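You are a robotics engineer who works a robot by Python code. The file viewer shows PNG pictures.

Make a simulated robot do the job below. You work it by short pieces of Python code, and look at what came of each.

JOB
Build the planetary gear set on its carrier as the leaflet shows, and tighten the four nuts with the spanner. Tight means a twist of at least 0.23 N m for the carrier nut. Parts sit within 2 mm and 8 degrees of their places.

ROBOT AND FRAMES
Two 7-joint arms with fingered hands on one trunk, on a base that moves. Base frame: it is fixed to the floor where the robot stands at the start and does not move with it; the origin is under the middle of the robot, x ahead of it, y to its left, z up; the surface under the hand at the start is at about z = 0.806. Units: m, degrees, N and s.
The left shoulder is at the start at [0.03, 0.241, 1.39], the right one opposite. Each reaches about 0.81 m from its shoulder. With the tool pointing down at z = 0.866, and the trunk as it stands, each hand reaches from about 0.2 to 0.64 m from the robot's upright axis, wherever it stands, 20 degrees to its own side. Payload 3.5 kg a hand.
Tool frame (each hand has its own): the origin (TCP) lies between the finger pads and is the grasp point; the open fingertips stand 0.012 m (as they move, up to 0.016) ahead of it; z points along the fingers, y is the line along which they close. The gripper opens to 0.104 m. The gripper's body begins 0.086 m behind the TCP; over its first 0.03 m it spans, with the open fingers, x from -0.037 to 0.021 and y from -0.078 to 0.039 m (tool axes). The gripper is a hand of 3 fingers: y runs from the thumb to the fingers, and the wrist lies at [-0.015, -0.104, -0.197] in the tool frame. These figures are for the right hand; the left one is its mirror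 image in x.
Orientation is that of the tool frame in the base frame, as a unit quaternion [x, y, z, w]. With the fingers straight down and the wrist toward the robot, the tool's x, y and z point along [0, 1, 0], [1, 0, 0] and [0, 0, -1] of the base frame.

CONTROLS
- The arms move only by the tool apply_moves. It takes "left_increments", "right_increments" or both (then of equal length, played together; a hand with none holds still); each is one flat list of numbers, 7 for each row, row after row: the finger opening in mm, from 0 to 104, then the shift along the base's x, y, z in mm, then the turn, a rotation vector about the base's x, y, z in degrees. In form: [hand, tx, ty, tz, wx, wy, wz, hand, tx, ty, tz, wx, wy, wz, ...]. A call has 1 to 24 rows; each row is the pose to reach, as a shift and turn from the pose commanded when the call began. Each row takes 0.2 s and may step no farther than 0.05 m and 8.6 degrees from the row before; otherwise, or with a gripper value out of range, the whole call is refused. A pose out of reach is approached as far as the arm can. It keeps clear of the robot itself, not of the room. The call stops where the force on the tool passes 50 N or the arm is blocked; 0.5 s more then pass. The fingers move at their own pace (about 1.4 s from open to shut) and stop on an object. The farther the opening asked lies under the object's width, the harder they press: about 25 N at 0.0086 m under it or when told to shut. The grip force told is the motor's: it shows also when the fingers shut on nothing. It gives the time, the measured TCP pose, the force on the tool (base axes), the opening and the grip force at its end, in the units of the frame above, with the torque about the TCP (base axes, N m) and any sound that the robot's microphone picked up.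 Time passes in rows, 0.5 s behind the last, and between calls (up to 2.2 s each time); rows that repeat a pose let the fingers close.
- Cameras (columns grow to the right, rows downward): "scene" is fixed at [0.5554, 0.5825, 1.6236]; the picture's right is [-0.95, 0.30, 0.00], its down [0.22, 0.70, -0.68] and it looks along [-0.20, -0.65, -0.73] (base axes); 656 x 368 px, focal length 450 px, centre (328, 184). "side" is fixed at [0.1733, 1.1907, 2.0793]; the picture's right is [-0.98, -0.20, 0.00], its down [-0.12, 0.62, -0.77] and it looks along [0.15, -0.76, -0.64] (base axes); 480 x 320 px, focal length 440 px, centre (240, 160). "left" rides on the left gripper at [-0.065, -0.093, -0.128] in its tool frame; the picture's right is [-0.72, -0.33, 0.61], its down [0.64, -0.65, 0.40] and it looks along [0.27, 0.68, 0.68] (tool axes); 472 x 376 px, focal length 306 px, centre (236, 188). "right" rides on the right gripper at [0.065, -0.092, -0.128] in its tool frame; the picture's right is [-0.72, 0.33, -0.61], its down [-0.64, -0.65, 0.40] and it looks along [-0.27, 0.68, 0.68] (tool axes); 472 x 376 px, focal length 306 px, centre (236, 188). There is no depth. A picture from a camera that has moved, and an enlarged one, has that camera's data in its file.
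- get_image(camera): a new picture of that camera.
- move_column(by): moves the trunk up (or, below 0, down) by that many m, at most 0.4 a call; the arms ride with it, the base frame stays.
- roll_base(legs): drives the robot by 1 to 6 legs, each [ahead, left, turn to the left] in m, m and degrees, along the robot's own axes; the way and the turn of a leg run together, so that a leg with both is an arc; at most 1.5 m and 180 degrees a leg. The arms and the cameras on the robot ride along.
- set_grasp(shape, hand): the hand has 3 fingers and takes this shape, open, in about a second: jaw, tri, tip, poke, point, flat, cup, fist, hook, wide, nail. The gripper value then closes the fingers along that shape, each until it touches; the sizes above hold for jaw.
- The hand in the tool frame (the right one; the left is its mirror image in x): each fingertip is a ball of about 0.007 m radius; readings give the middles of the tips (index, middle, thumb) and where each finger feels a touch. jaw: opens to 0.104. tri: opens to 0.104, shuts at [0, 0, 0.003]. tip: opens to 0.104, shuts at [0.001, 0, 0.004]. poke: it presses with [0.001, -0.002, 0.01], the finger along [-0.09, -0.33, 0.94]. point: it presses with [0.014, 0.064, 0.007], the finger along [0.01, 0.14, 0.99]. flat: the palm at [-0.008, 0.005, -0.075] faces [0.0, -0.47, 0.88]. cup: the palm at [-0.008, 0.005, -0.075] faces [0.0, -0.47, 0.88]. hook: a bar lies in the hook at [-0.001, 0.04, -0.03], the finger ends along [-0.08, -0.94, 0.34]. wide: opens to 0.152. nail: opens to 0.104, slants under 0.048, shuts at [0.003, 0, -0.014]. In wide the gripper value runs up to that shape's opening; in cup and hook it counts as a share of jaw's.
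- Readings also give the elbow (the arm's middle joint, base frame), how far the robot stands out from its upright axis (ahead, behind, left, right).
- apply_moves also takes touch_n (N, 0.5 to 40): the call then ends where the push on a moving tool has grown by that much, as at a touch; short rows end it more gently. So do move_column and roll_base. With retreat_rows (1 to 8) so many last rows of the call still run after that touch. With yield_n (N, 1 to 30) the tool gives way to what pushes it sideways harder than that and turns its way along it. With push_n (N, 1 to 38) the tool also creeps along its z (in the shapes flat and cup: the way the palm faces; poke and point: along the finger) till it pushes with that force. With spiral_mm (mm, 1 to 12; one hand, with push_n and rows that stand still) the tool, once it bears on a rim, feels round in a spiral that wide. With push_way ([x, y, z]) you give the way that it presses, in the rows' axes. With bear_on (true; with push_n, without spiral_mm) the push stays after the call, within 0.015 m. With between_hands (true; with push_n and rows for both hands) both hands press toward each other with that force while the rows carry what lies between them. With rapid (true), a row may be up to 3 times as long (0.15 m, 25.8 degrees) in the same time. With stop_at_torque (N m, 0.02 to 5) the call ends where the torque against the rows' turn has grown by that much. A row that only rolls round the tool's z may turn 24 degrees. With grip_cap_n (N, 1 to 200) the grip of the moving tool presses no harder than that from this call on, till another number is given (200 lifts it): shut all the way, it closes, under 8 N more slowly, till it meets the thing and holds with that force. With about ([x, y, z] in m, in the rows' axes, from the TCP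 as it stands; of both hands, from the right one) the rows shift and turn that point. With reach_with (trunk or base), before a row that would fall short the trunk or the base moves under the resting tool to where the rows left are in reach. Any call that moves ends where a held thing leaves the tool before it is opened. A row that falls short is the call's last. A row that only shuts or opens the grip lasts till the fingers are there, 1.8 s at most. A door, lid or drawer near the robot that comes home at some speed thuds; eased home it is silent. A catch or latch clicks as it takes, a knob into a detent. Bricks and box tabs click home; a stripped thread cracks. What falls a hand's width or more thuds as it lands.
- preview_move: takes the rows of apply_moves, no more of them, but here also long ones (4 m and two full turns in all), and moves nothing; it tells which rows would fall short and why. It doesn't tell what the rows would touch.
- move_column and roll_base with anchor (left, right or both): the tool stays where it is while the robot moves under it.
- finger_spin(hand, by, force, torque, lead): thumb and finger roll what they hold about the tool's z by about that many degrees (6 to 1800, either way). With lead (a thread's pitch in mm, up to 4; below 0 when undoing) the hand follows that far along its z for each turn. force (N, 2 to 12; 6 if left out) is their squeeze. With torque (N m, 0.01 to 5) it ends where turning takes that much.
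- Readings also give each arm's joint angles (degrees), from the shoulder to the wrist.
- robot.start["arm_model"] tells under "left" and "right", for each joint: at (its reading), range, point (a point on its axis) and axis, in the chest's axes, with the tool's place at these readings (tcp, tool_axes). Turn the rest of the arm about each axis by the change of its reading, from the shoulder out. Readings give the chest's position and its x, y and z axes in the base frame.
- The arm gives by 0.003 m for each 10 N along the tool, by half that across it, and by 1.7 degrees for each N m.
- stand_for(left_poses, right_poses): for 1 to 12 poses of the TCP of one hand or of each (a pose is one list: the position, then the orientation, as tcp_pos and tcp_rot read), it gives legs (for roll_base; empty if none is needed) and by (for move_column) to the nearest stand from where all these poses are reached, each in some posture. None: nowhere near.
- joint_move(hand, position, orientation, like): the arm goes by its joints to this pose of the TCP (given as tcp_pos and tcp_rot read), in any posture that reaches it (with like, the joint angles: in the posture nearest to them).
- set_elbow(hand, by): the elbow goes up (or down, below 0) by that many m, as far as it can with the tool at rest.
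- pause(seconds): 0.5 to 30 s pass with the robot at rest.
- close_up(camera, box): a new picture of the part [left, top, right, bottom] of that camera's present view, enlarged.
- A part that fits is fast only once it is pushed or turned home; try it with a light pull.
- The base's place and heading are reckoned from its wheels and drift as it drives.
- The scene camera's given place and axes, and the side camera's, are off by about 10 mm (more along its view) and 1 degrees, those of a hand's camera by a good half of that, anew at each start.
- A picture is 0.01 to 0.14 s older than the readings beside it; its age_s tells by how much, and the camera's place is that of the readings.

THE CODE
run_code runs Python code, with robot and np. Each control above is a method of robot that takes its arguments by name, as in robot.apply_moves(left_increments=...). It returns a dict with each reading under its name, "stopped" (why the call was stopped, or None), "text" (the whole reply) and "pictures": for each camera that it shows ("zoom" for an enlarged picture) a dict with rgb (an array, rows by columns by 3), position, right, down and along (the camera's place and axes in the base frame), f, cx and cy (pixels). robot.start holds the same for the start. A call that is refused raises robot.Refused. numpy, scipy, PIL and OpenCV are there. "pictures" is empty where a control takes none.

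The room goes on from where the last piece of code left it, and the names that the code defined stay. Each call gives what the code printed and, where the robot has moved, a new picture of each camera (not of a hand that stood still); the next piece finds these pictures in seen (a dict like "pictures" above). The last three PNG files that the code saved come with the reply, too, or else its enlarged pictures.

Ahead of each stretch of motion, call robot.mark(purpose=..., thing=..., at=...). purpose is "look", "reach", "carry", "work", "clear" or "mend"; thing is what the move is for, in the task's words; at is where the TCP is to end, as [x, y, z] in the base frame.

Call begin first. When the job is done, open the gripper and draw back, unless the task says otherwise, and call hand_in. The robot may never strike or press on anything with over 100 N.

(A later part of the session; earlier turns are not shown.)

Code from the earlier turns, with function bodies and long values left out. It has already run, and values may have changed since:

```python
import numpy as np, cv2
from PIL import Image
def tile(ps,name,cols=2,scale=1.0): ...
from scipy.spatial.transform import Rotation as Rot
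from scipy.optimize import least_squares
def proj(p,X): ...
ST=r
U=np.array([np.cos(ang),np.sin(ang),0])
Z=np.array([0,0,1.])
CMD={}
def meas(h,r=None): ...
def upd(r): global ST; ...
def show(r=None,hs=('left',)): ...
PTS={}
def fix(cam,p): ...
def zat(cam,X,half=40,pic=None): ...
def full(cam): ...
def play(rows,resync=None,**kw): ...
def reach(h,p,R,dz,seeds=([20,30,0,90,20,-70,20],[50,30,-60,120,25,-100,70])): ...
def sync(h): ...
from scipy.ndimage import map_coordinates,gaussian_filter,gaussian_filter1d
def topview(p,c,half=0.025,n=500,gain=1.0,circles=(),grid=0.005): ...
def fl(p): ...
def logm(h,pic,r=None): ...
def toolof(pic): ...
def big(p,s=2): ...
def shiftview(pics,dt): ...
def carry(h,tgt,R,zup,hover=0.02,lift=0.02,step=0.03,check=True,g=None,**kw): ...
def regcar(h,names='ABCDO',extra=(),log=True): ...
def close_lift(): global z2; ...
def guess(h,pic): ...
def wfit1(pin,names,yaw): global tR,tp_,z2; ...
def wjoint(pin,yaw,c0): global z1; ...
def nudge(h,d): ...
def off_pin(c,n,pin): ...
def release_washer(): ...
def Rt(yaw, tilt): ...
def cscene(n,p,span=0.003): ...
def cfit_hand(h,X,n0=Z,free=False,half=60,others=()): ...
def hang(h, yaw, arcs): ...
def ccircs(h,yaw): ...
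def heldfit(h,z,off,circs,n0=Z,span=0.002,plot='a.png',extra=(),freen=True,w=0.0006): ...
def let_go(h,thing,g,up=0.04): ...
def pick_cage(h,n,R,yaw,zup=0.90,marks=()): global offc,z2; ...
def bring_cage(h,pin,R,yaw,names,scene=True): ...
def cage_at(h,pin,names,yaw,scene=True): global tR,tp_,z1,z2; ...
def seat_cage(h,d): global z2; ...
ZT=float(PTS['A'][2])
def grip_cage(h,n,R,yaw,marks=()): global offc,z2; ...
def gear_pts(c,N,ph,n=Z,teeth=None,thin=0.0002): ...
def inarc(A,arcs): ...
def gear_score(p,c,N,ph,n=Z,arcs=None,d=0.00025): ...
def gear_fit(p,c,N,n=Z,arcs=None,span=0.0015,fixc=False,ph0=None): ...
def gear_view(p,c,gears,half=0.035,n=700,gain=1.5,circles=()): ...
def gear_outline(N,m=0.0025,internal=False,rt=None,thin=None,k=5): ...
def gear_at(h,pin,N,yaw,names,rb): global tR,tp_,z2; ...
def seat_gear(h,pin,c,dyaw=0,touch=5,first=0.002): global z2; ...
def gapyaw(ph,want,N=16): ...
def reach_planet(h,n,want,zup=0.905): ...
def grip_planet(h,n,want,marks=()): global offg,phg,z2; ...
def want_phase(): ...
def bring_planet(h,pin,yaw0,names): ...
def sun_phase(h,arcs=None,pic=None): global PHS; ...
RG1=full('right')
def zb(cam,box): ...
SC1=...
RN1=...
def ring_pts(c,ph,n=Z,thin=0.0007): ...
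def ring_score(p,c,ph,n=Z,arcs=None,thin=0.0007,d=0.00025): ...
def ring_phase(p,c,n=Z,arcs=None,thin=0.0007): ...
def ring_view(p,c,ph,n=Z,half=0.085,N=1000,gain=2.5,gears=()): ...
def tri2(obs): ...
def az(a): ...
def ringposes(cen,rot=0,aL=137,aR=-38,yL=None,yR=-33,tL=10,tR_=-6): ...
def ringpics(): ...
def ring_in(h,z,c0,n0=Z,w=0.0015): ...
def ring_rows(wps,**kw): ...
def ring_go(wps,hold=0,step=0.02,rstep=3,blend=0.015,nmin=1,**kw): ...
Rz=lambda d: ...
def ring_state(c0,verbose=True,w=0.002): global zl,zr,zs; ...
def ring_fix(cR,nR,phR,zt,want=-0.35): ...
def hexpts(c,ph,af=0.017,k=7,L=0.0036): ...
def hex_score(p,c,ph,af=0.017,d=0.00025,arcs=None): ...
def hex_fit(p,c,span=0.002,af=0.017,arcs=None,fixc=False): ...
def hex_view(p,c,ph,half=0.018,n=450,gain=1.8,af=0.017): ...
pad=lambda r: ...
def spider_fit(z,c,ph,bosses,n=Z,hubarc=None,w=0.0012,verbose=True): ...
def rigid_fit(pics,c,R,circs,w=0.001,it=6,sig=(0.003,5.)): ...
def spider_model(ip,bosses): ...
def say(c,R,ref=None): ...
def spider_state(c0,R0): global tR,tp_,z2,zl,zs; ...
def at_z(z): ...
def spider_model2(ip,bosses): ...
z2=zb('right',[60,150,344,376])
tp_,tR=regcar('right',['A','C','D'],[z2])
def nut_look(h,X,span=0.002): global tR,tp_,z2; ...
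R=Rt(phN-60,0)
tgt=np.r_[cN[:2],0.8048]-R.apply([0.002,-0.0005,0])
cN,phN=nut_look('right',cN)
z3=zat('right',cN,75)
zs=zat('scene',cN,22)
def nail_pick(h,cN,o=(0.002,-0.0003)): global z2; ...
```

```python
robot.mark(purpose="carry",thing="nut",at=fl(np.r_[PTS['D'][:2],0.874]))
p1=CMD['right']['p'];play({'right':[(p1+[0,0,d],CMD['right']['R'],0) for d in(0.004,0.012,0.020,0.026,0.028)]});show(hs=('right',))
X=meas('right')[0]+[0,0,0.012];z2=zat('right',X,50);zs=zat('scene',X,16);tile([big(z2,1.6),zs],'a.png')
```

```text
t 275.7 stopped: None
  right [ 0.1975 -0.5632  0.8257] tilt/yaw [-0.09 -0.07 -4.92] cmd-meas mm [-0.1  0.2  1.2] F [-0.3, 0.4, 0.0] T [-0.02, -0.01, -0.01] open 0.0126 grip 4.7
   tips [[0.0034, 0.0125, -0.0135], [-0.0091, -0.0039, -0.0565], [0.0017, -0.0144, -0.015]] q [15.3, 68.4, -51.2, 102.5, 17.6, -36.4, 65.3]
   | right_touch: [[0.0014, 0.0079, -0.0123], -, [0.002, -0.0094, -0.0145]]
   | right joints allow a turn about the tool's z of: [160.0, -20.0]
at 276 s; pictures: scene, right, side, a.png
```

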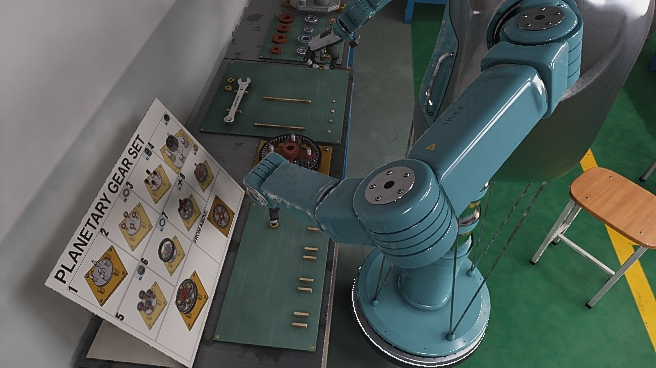

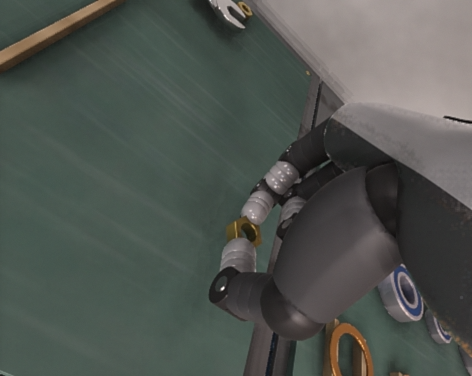

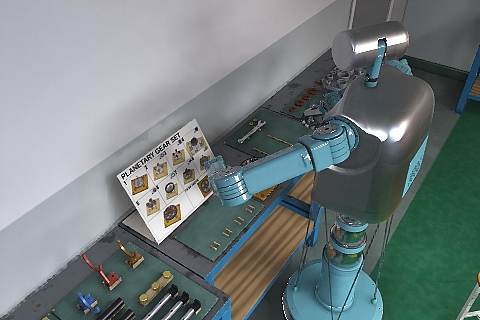

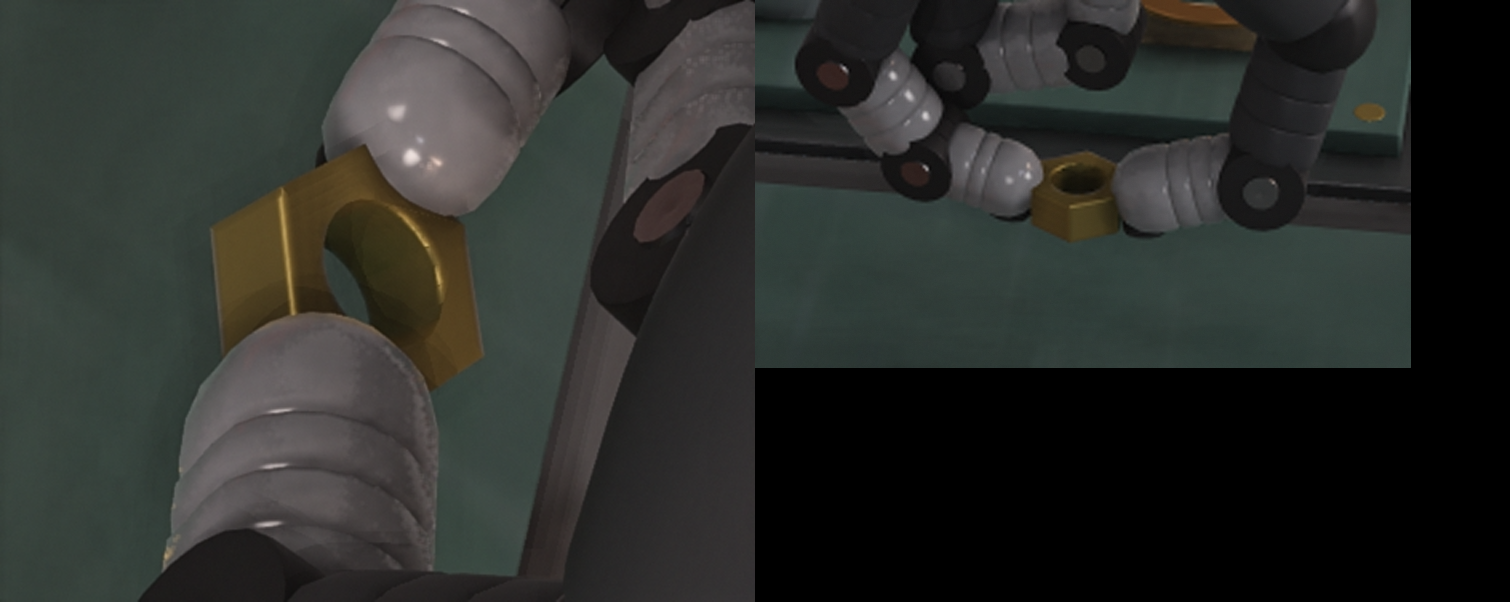

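```python
NH=0.0084;NAF=0.017;NR=0.00525
def nut_edges(c,R,cam,H=None,AF=None,RR=None):
    """body frame: z up, origin top centre, flats' normals at az(60k). returns body points and body tangents of visible edges"""
    H=H or NH;AF=AF or NAF;RR=RR or NR;o=R.inv().apply(cam-c);P=[];T=[];K=[]
    nrm=[az(60*k) for k in range(6)];vis=[(o-n*AF/2)@n>0 for n in nrm];cr=[az(60*k+30)*AF/np.sqrt(3) for k in range(6)]
    for k in range(6):
        a,b=cr[k-1],cr[k]
        for t in np.linspace(0.12,0.88,9):
            P.append(a+(b-a)*t);T.append(b-a);K.append(1 if vis[k] else 0)
            if vis[k]: P.append(a+(b-a)*t-H*Z);T.append(b-a);K.append(2)
        if vis[k] or vis[(k+1)%6]:
            for t in np.linspace(0.12,0.88,8): P.append(b-H*t*Z);T.append(Z);K.append(1 if(vis[k] and vis[(k+1)%6]) else 3)
    for a in np.arange(0,360,10):
        p=az(a)*RR;P.append(p);T.append(az(a+90));K.append(4 if (o@az(a))>0 else 1)
        q=p-H*Z;x=q+(o-q)*(H/(o[2]+H))
        if np.linalg.norm(x[:2])<RR*0.93: P.append(q);T.append(az(a+90));K.append(5)
    T=np.array(T);return np.array(P),T/np.linalg.norm(T,axis=1)[:,None],np.array(K)
def yel(p):
    if '_y' not in p:
        f=gaussian_filter(p['rgb'].astype(float),(1,1,0));p['_y']=((f[...,0]-f[...,2])/(f[...,0]+f[...,2]+8),f)
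    return p['_y']
def nut_fit(pics,c,R,w=0.001,it=7,sig=(0.002,6),verbose=True,kinds=(0,1,2,3,4,5),freeshift=False,**dims):
    c=np.array(c,float);c0=c.copy();R0=R
    for k in range(it):
        data=[]
        for p in pics:
            q=fix(p['cam'],p);P,T,K=nut_edges(c,R,q['position'],**dims);m=np.isin(K,kinds);P,T,K=P[m],T[m],K[m];W=c+R.apply(P);x=proj(q,W);t=proj(q,W+R.apply(T)*1e-4)-x;t/=np.linalg.norm(t,axis=1)[:,None];n=np.c_[-t[:,1],t[:,0]]
            sc=q['f']/((c-q['position'])@q['along']);s=np.linspace(-w,w,41)*sc;XY=x[:,None,:]+n[:,None,:]*s[None,:,None]-0.5
            Y,F=yel(p);I=np.stack([map_coordinates(np.sqrt(F[...,j])*16,[XY[...,1],XY[...,0]],order=1,mode='nearest') for j in range(3)],-1)
            g=np.linalg.norm(np.gradient(I,axis=1),axis=2)/(s[1]-s[0])*sc*1e-3;j=np.clip(g.argmax(1),1,39);i=np.arange(len(P))
            aa,bb,cc=g[i,j-1],g[i,j],g[i,j+1];e=s[j]+np.clip(0.5*(aa-cc)/np.minimum(aa-2*bb+cc,-1e-9),-1,1)*(s[1]-s[0]);E=x+n*e[:,None]
            y1,y2=[map_coordinates(Y,[(E+n*d*sc-0.5)[:,1],(E+n*d*sc-0.5)[:,0]],order=1,mode='nearest') for d in(0.0004,-0.0004)]
            ok=(np.maximum(y1,y2)>0.25)&(j>1)&(j<39)&(bb>25)&((K!=1)|(np.minimum(y1,y2)>0.25))
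            data.append((q,P[ok],n[ok],E[ok],sc,K[ok]))
        def unp(x): return c+x[:3],Rot.from_rotvec(x[3:6]*100)*R
        def f(x):
            cc,RR=unp(x);out=[(((proj(q,cc+RR.apply(P))-E)*n).sum(1)/sc*(0.5 if q['cam']=='scene' else 1)) for q,P,n,E,sc,K in data if len(P)]
            return np.concatenate(out+[(cc-c0)/sig[0]*1e-4,(RR*R0.inv()).as_rotvec(degrees=True)/sig[1]*1e-4])
        sol=least_squares(f,np.zeros(6),loss='cauchy',f_scale=0.00008,x_scale=1e-3);c,R=unp(sol.x);w=max(w*0.7,0.00035)
    rs=f(sol.x*0*0)[:-6] if False else sol.fun[:-6]
    if verbose: print('  pts',[len(d[1]) for d in data],'inl',int((np.abs(rs)<0.00012).sum()),'med',round(float(np.median(np.abs(rs)))*1e3,3))
    return c,R
def nut_draw(p,c,R,s=1.6,**dims):
    q=fix(p['cam'],p);im=big(p,s).copy();im=np.clip(im.astype(float)*1.5,0,255).astype(np.uint8)
    for x in proj(q,c+R.apply(nut_edges(c,R,q['position'],**dims)[0])): cv2.circle(im,(int(round(x[0]*s-.5)),int(round(x[1]*s-.5))),1,(0,255,0),-1)
    return im
p=RN1['nuts']
for H in(0.008,0.0084,0.0088):
    c_,R_=nut_fit([p],PTS['n3'],Rz(52.2),H=H,sig=(0.0005,6));say(c_,R_,PTS['n3'])
logm('right',z2);tp_,tR=toolof(z2);c0=tp_+tR.apply([0.002,-0.0005,-0.0152])
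cN,RN=nut_fit([z2],c0,Rz(-4),w=0.0015,sig=(0.001,8));say(cN,RN,c0);print('tool',tR.inv().apply(cN-tp_))
tile([nut_draw(p,c_,R_),nut_draw(z2,cN,RN)],'a.png')
```

```text
pts [83] inl 71 med 0.04
c [ 0.4835 -0.5697  0.8148] off u,v -0.54 -0.34 tilt [-0.14 -0.44] yaw 52.3
  pts [89] inl 65 med 0.067
c [ 0.4837 -0.5697  0.8144] off u,v -0.27 -0.28 tilt [-2.19 -0.08] yaw 52.05
  pts [87] inl 67 med 0.062
c [ 0.4841 -0.5698  0.8142] off u,v 0.08 -0.22 tilt [-3.24  0.66] yaw 51.89
  pts [75] inl 57 med 0.035
c [ 0.1986 -0.5612  0.8408] off u,v 0.6 -0.23 tilt [ 3.58 -0.81] yaw -4.46
tool [ 0.0018  0.0001 -0.0143]
at 276 s; pictures: a.png
```

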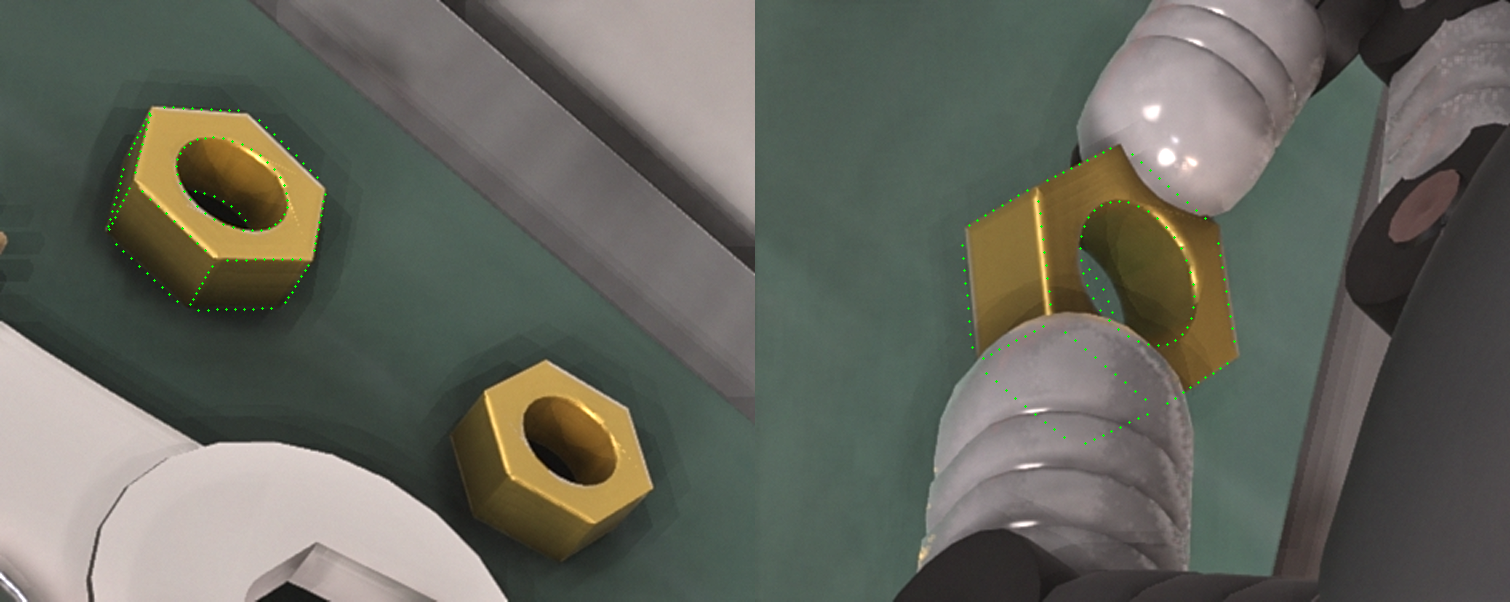

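```python
NH=0.008;ZN=0.8139;KS=(0,1,2,3,4)
cN,RN=nut_fit([z2],c0,Rz(-4),w=0.0012,sig=(0.001,8),kinds=KS);say(cN,RN,c0);NO={};NRel={}
NO['right']=tR.inv().apply(cN-tp_);NRel['right']=tR.inv()*RN;print('tool',NO['right'])
def level(R,n):  # turn R so that n becomes vertical
    return Rot.from_rotvec(np.cross(n,Z))*R
def bring_nut(h,pin,yaw,zup=0.905,up=0.004):
    R=Rt(yaw,0);n=(R*NRel[h]).apply(Z);R=level(R,n);tg=np.r_[PTS[pin][:2],ZT+NH+up]-R.apply(NO[h])
    robot.mark(purpose="carry",thing="nut",at=fl(tg-[0,0,up+0.002]))
    carry(h,tg,R,zup,lift=0.02,step=0.035);show(hs=(h,))
    if ST['stopped'] or ST['short']: raise RuntimeError
def nut_at(h,pin,names,scene=True):
    global z2,zs,tp_,tR
    X=meas(h)[0]+CMD[h]['R'].apply(NO[h]);z2=zat(h,X-[0,0,0.004],50);tp_,tR=regcar(h,names,[z2]);pics=[z2]
    c_,R_=nut_fit(pics,tp_+tR.apply(NO[h]),tR*NRel[h],w=0.001,sig=(0.0007,6),kinds=KS);say(c_,R_,PTS[pin]);print('  bottom over stud top',round((c_[2]-NH-ZT)*1e3,2),'tool',tR.inv().apply(c_-tp_).round(4))
    zs=zat('scene',c_-[0,0,0.005],15);tile([nut_draw(z2,c_,R_),nut_draw(zs,c_,R_,1.2)],'a.png');return c_,R_
CMD['right'].update(p=tp_.copy(),R=tR)
bring_nut('right','D',30,zup=0.893);Image.fromarray(big(full('right'))).save('b.png')
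cN,RN=nut_at('right','D',['A','C','dotL_fr'])
```

```text
pts [77] inl 64 med 0.034
c [ 0.1987 -0.5612  0.8407] off u,v 0.63 -0.25 tilt [ 3.47 -0.81] yaw -4.47
tool [ 0.0018  0.0001 -0.0143]
t 279.0 stopped: None
  right [ 0.3749 -0.2356  0.8782] tilt/yaw [-1.94 -2.92 29.95] cmd-meas mm [-0.   0.9  1.1] F [-0.1, -0.2, -0.3] T [0.0, -0.01, 0.02] open 0.0126 grip 5.3
   tips [[0.0034, 0.0125, -0.0135], [-0.0091, -0.0039, -0.0565], [0.0017, -0.0144, -0.015]] q [36.4, 24.7, -66.5, 104.6, 13.7, -63.4, 41.2]
   | right_touch: [[0.0032, 0.0083, -0.013], -, [0.0027, -0.0094, -0.0159]]
   | right joints allow a turn about the tool's z of: [80.0, -190.0]
view shift mm [ 0.09  0.58 -0.18] resid [ 0.1 -0.2 -0.1 -0.3  0.1  0.7] [(0.89, 24.0), (0.98, 25.0), (0.79, 24.8)]
true tcp [ 0.3744 -0.2354  0.8782] cmd-true mm [0.45 0.63 1.09] fk-true [ 0.5 -0.1  0.8]
  pts [72] inl 66 med 0.029
c [ 0.3729 -0.2333  0.8931] off u,v -0.81 -0.79 tilt [-2.27  0.29] yaw 30.68
  bottom over stud top 3.48 tool [ 0.002  -0.0004 -0.0149]
at 279 s; pictures: scene, right, side, b.png, a.png
```

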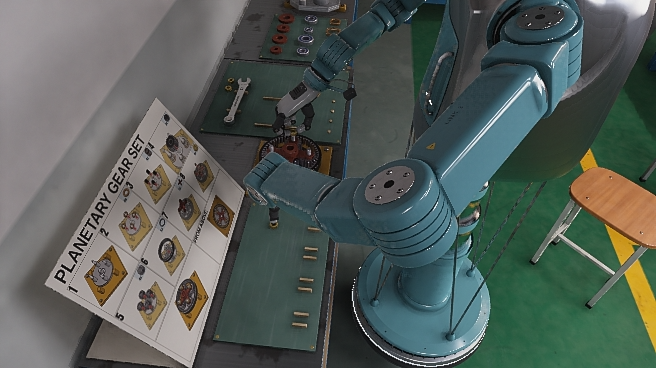

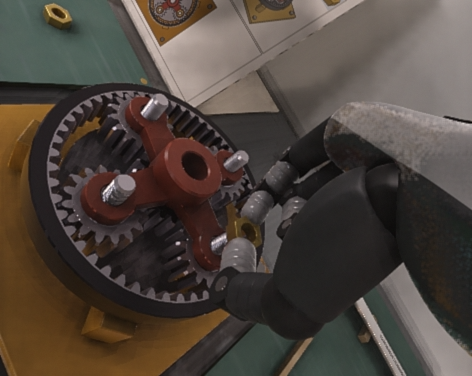

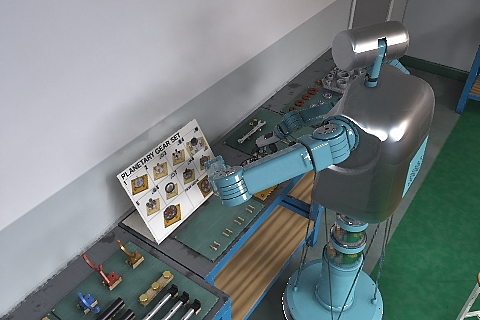

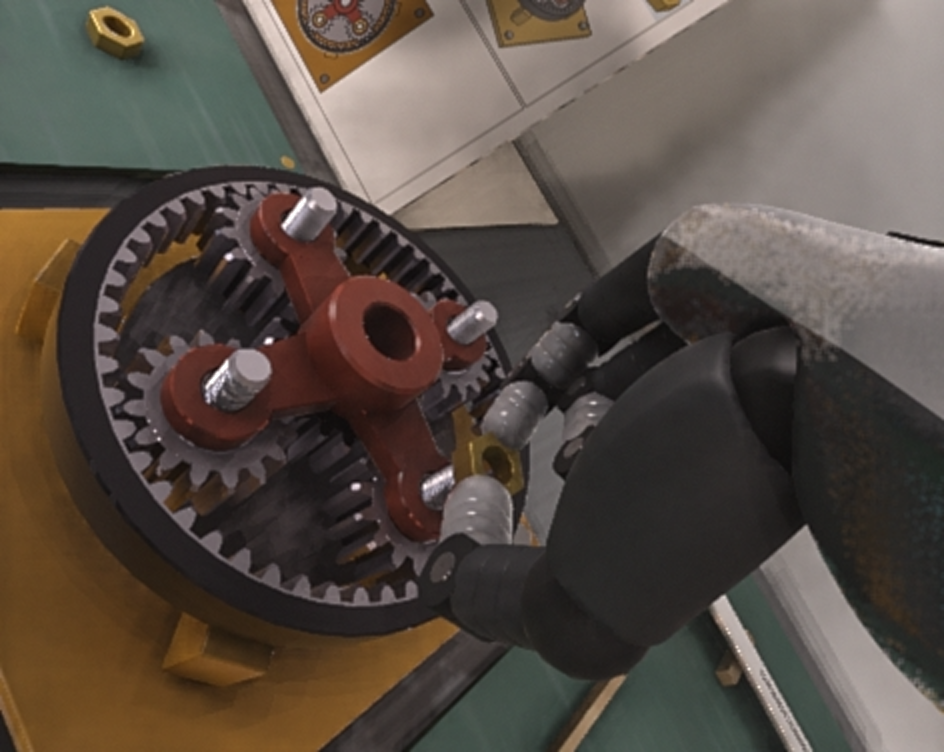

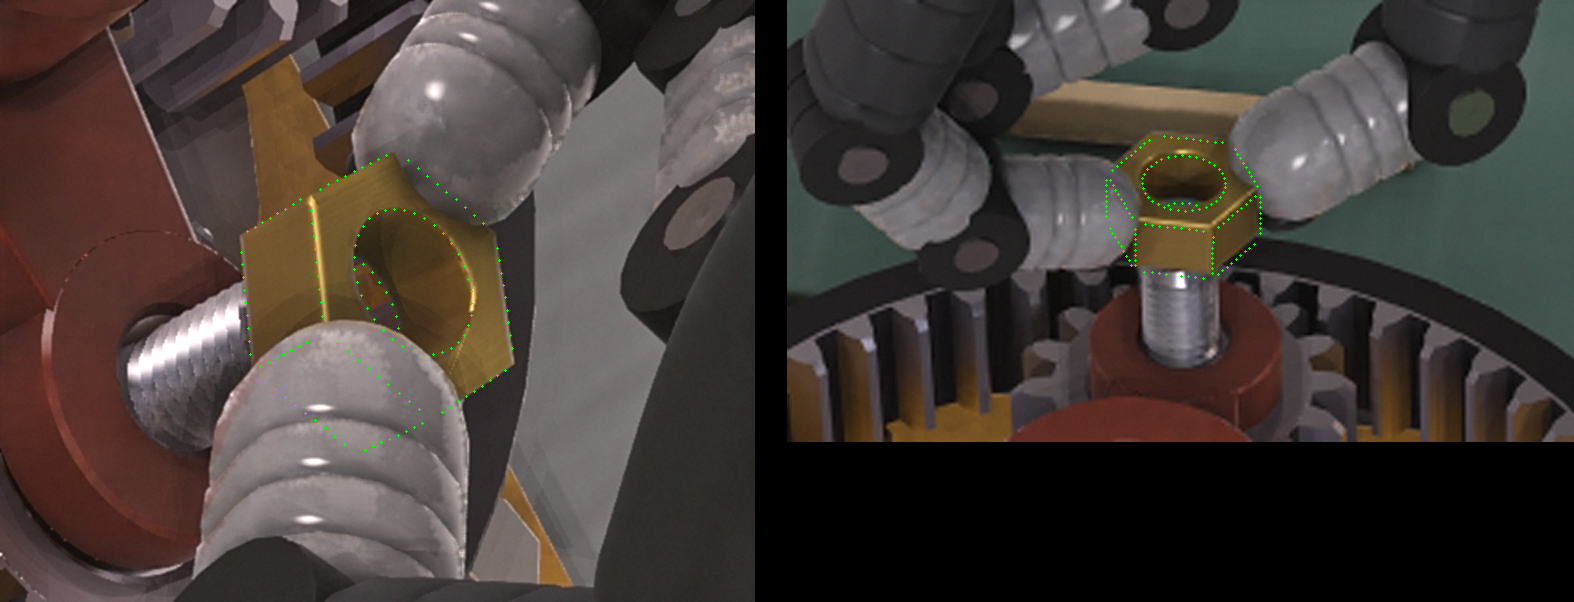

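```python
def set_nut(h,pin,cN,RN):
    CMD[h].update(p=tp_.copy(),R=tR);NO[h]=tR.inv().apply(cN-tp_);NRel[h]=tR.inv()*RN
    R=level(tR,RN.apply(Z));at=lambda dz:np.r_[PTS[pin][:2],ZT+NH+dz]-R.apply(NO[h])
    play({h:[(at(0.0015),R,0),(at(0.0005),R,0),(at(-0.0005),R,0)]+[(at(-0.0005),R,0)]*4},push_n=2);show(hs=(h,))
set_nut('right','D',cN,RN);cN,RN=nut_at('right','D',['A','C','B'])
```

```text
t 280.7 stopped: None
  right [ 0.376  -0.2351  0.8689] tilt/yaw [-0.19 -1.99 29.9 ] cmd-meas mm [0. 0. 0.] F [0.1, 0.4, -0.2] T [-0.04, -0.04, -0.01] open 0.0125 grip 5.3
   tips [[0.0034, 0.0125, -0.0135], [-0.0089, -0.002, -0.0572], [0.0032, -0.0151, -0.015]] q [36.5, 24.0, -66.4, 102.0, 16.0, -62.1, 40.3]
   | left_mean force: [-0.16, -0.05, 0.18]
   | right_mean force: [-0.13, -0.04, -0.23]
   | right_touch: [[0.0033, 0.0075, -0.0142], -, [0.0024, -0.009, -0.0148]]
   | right joints allow a turn about the tool's z of: [80.0, -140.0]
view shift mm [-0.65 -0.24 -0.28] resid [ 0.9  0.   0.2  0.4 -0.7 -0.3] [(0.87, 23.8), (0.99, 25.0), (0.87, 21.0)]
true tcp [ 0.3752 -0.2346  0.8687] cmd-true mm [ 0.79 -0.5   0.23] fk-true [0.3 0.7 0.1]
  pts [80] inl 70 med 0.039
c [ 0.374  -0.2324  0.8836] off u,v -0.19 0.44 tilt [-0.95 -0.83] yaw 28.54
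  bottom over stud top -6.0 tool [ 0.0025 -0.0005 -0.0149]
at 281 s; pictures: scene, right, side, a.png
```

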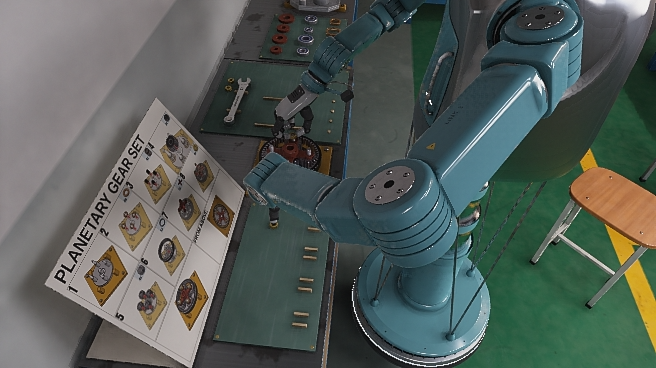

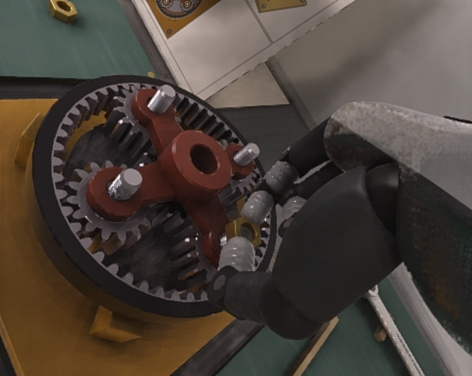

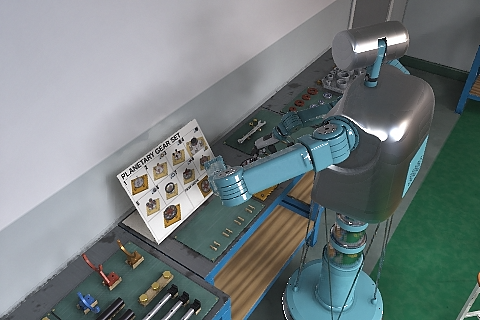

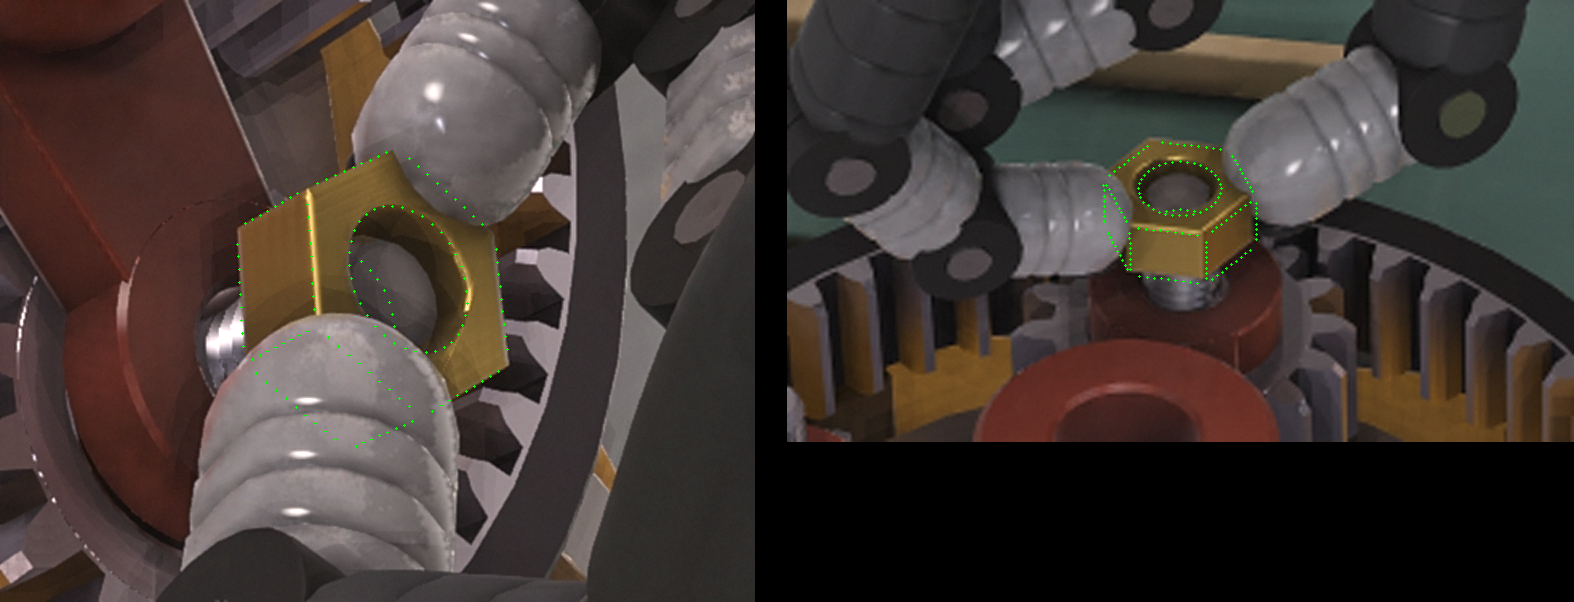

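```python
play({'right':[(CMD['right']['p'],CMD['right']['R'],0)]*5},push_n=2);show(hs=('right',))
cN,RN=nut_at('right','D',['A','C','B'])
```

```text
t 282.0 stopped: None
  right [ 0.3756 -0.2344  0.8644] tilt/yaw [-0.08 -1.96 29.9 ] cmd-meas mm [0. 0. 0.] F [-0.7, -0.1, 1.4] T [0.0, 0.02, -0.02] open 0.0126 grip 5.6
   tips [[0.0034, 0.0125, -0.0135], [-0.0089, -0.002, -0.0572], [0.0032, -0.0151, -0.015]] q [36.2, 23.9, -66.4, 101.4, 15.7, -61.5, 40.3]
   | left_mean force: [-0.07, -0.05, 0.08]
   | right_mean force: [-0.19, -0.31, 0.13]
   | right_touch: [[0.0028, 0.0073, -0.0128], -, [0.0024, -0.009, -0.0138]]
   | right joints allow a turn about the tool's z of: [80.0, -140.0]
view shift mm [-0.56 -0.42 -0.49] resid [ 0.7  0.1  0.   0.1 -0.4 -0. ] [(0.8, 23.0), (0.98, 25.0), (0.92, 22.2)]
true tcp [ 0.3749 -0.2348  0.8648] cmd-true mm [ 0.73  0.45 -0.41] fk-true [0.8 0.5 0.4]
  pts [53] inl 49 med 0.022
c [ 0.3738 -0.2328  0.8798] off u,v -0.19 0.03 tilt [-0.31  0.42] yaw 28.37
  bottom over stud top -9.76 tool [ 0.0023 -0.0004 -0.015 ]
at 282 s; pictures: scene, right, side, a.png
```

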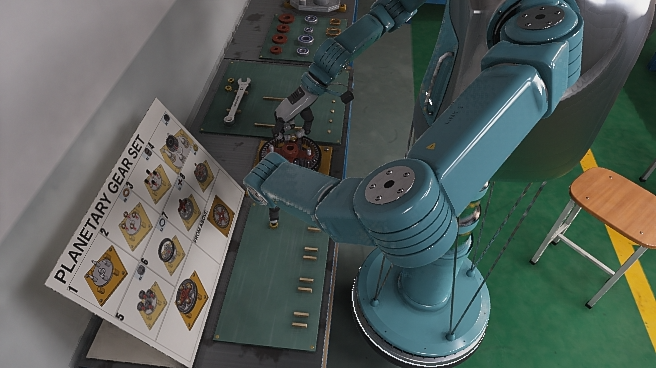

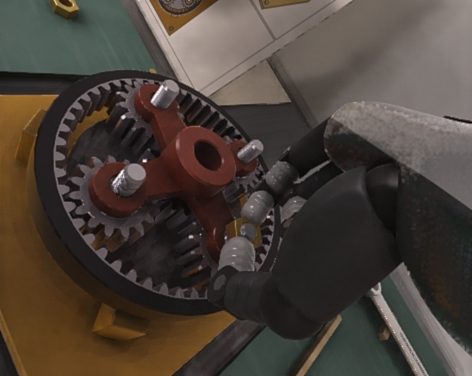

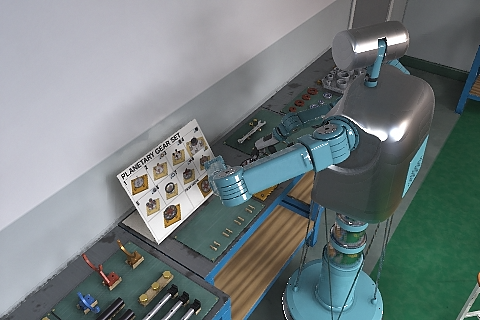

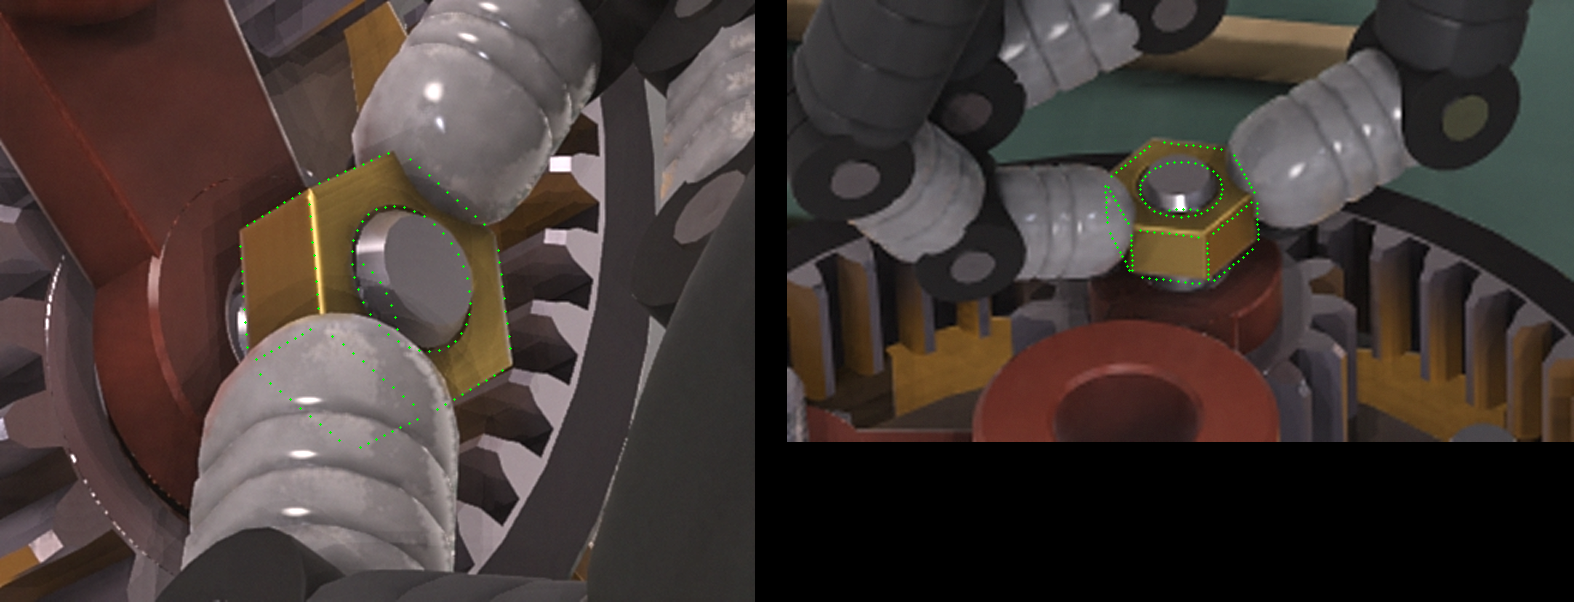

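```python
robot.mark(purpose="work",thing="nut",at=fl(CMD['right']['p']-[0,0,0.004]))
r=upd(robot.finger_spin(hand='right',by=360,force=5,torque=0.06,lead=1.5));sync('right');show(hs=('right',));CMD['right']['g']=r['right_opening']*1e3
def nut_on(h,pin,names,z0,show_=True):
    global z2,zs,tp_,tR
    X=np.r_[PTS[pin][:2],z0];z2=zat(h,X-[0,0,0.004],50);tp_,tR=regcar(h,names,[z2])
    best=max((hex_score(z2,X+[0,0,dz],ph,d=0.0003),dz,ph) for dz in np.arange(-0.003,0.0021,0.0003) for ph in np.arange(0,60,3.))
    c_,R_=nut_fit([z2],X+[0,0,best[1]],Rz(best[2]),w=0.0008,sig=(0.0005,1.5),kinds=KS);say(c_,R_,PTS[pin]);print('  top z',round(c_[2],4),'tool',tR.inv().apply(c_-tp_).round(4))
    zs=zat('scene',c_-[0,0,0.005],15);tile([nut_draw(z2,c_,R_),nut_draw(zs,c_,R_,1.2)],'a.png');return c_,R_
cN,RN=nut_on('right','D',['A','C','B'],0.8785)
```

```text
t 308.3 stopped: None
  right [ 0.3742 -0.234   0.8645] tilt/yaw [ 0.21 -1.74 29.9 ] cmd-meas mm [0. 0. 0.] F [1.4, -0.5, -0.1] T [0.03, 0.0, -0.03] open 0.02 grip 0.0
   tips [[0.01, 0.0168, -0.0136], [-0.0088, -0.0027, -0.0505], [-0.0024, -0.0169, -0.0154]] q [36.2, 23.8, -66.4, 101.3, 16.1, -61.7, 40.2]
   | fingers rolled: 359.0
   | strokes: 13
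view shift mm [-0.03  0.09 -0.81] resid [ 0.2  0.1 -0.3 -0.2  0.1  0.1] [(0.82, 22.9), (0.98, 25.0), (0.82, 21.5)]
true tcp [ 0.3742 -0.234   0.8639] cmd-true mm [-0.03  0.01  0.56] fk-true [0.3 0.6 0.4]
  pts [82] inl 70 med 0.024
c [ 0.3734 -0.2327  0.8782] off u,v -0.59 -0.02 tilt [-0.62 -0.12] yaw 53.4
  top z 0.8782 tool [ 0.0016 -0.0003 -0.0142]
at 308 s; pictures: scene, right, side, a.png
```

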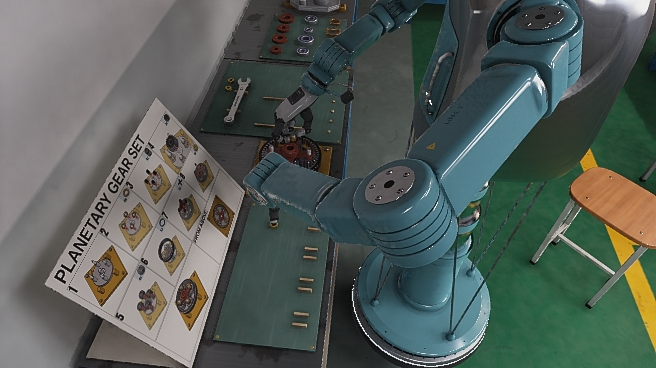

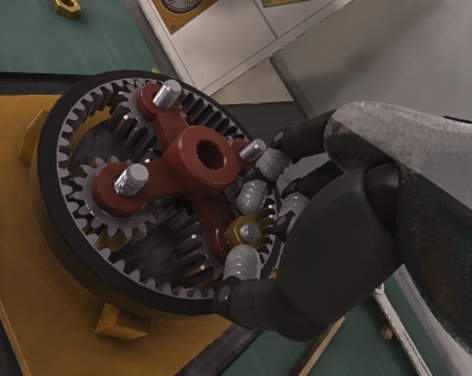

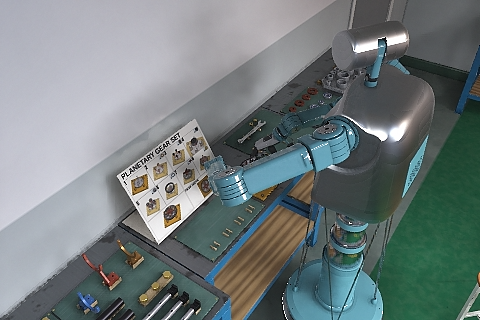

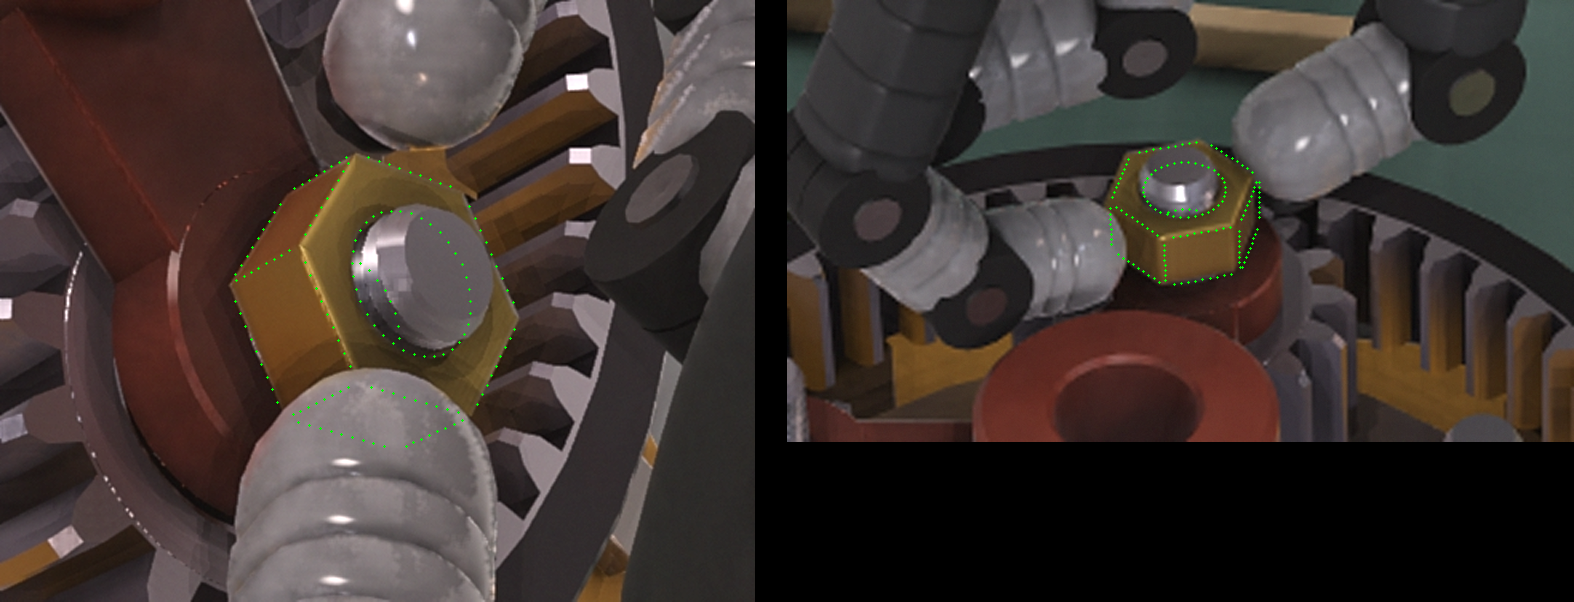

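```python
def spin(h,by,force=5,torque=0.06,lead=1.5):
    r=upd(robot.finger_spin(hand=h,by=by,force=force,torque=torque,lead=lead));sync(h);show(hs=(h,));CMD[h]['g']=r[h+'_opening']*1e3
spin('right',800)
cN,RN=nut_on('right','D',['A','C','B'],0.876)
```

```text
t 350.3 stopped: the twist at the wrist rose to the torque asked for
  right [ 0.3761 -0.2347  0.8665] tilt/yaw [ 0.23 -1.74 28.68] cmd-meas mm [0. 0. 0.] F [-0.1, 0.7, 0.0] T [0.01, -0.03, 0.04] open 0.0368 grip 0.1
   tips [[0.001, 0.026, -0.0131], [-0.0088, -0.0035, -0.0469], [0.0025, -0.027, -0.0151]] q [35.8, 23.3, -65.6, 101.5, 15.3, -62.9, 40.9]
   | fingers rolled: 472.0
   | strokes: 15
   | stopped: the twist at the wrist rose to the torque asked for
view shift mm [ 0.43 -0.23  0.36] resid [-0.3  0.4 -0.2 -1.2  0.3  0.7] [(0.83, 23.3), (0.98, 25.0), (0.83, 21.9)]
true tcp [ 0.3756 -0.2344  0.8668] cmd-true mm [ 0.52 -0.26 -0.31] fk-true [ 0.4  0.3 -0.1]
  pts [90] inl 78 med 0.028
c [ 0.3737 -0.2329  0.876 ] off u,v -0.17 -0.11 tilt [-0.74  0.24] yaw 28.42
  top z 0.876 tool [ 0.0018 -0.0015 -0.0092]
at 350 s; pictures: scene, right, side, a.png
```

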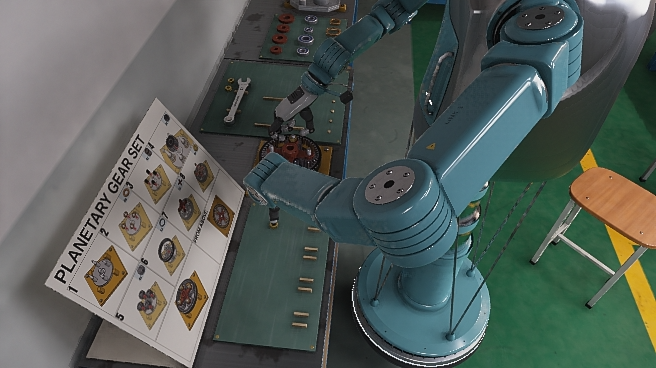

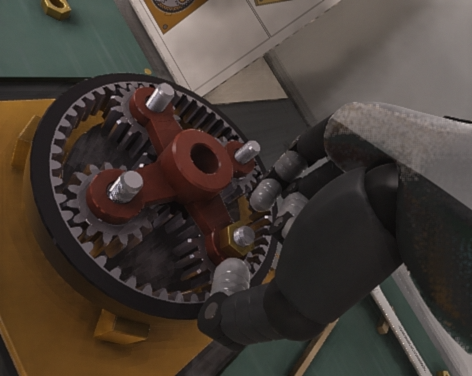

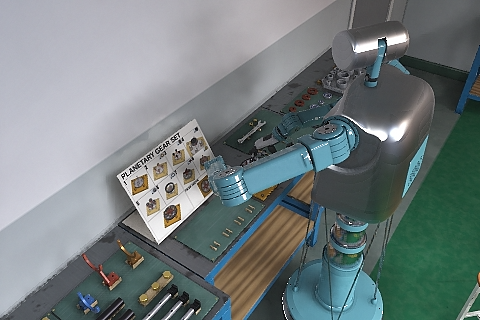

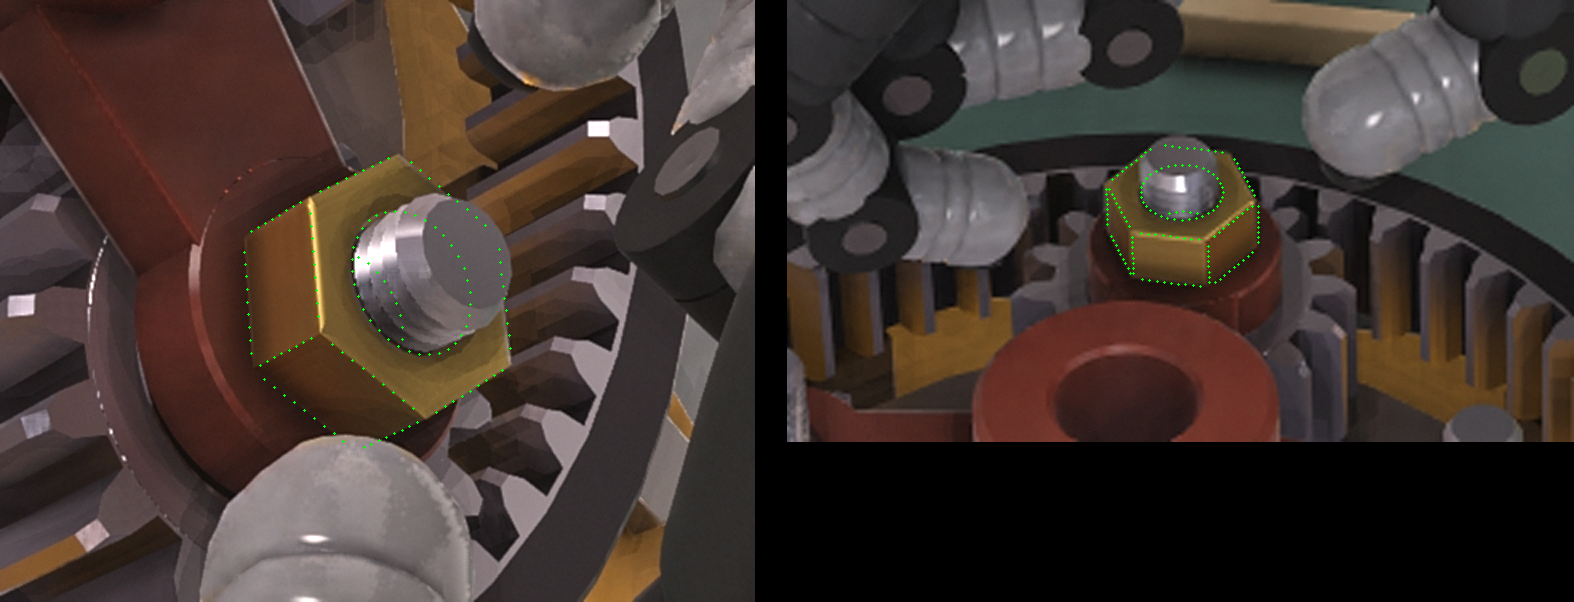

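```python
NUT={'D':28.4}
X=(PTS['n2']+PTS['n3'])/2-0.015*U;X[2]=0.8139
ims=[topview(RG1,X,0.075,750,1.6,grid=0.01),topview(RN1['full'],X,0.075,750,1.6,grid=0.01),topview(SC1['span'],X,0.075,750,2,grid=0.01)]
X2=X.copy();X2[2]=0.8205
ims+=[topview(RG1,X2,0.075,750,1.0,grid=0.01),topview(RN1['full'],X2,0.075,750,1.0,grid=0.01),topview(SC1['span'],X2,0.075,750,1.6,grid=0.01)]
tile(ims,'a.png',cols=3,scale=0.85)
for n in('n2','n3'):
    for yaw in(-68,-46,-8,13,52,73):
        R=Rt(yaw,0);print(n,yaw,[dz for dz in(-0.09,-0.12,-0.15,-0.18,-0.21,-0.25) if reach('right',np.r_[PTS[n][:2],0.798],R,dz)])
```

```text
n2 -68 [-0.21, -0.25]
n2 -46 [-0.15, -0.18, -0.21, -0.25]
n2 -8 [-0.12, -0.15, -0.18, -0.21, -0.25]
n2 13 [-0.15, -0.18, -0.21, -0.25]
n2 52 [-0.25]
n2 73 []
n3 -68 [-0.21, -0.25]
n3 -46 [-0.15, -0.18, -0.21, -0.25]
n3 -8 [-0.12, -0.15, -0.18, -0.21, -0.25]
n3 13 [-0.15, -0.18, -0.21, -0.25]
n3 52 [-0.25]
n3 73 []
at 350 s; pictures: a.png
```

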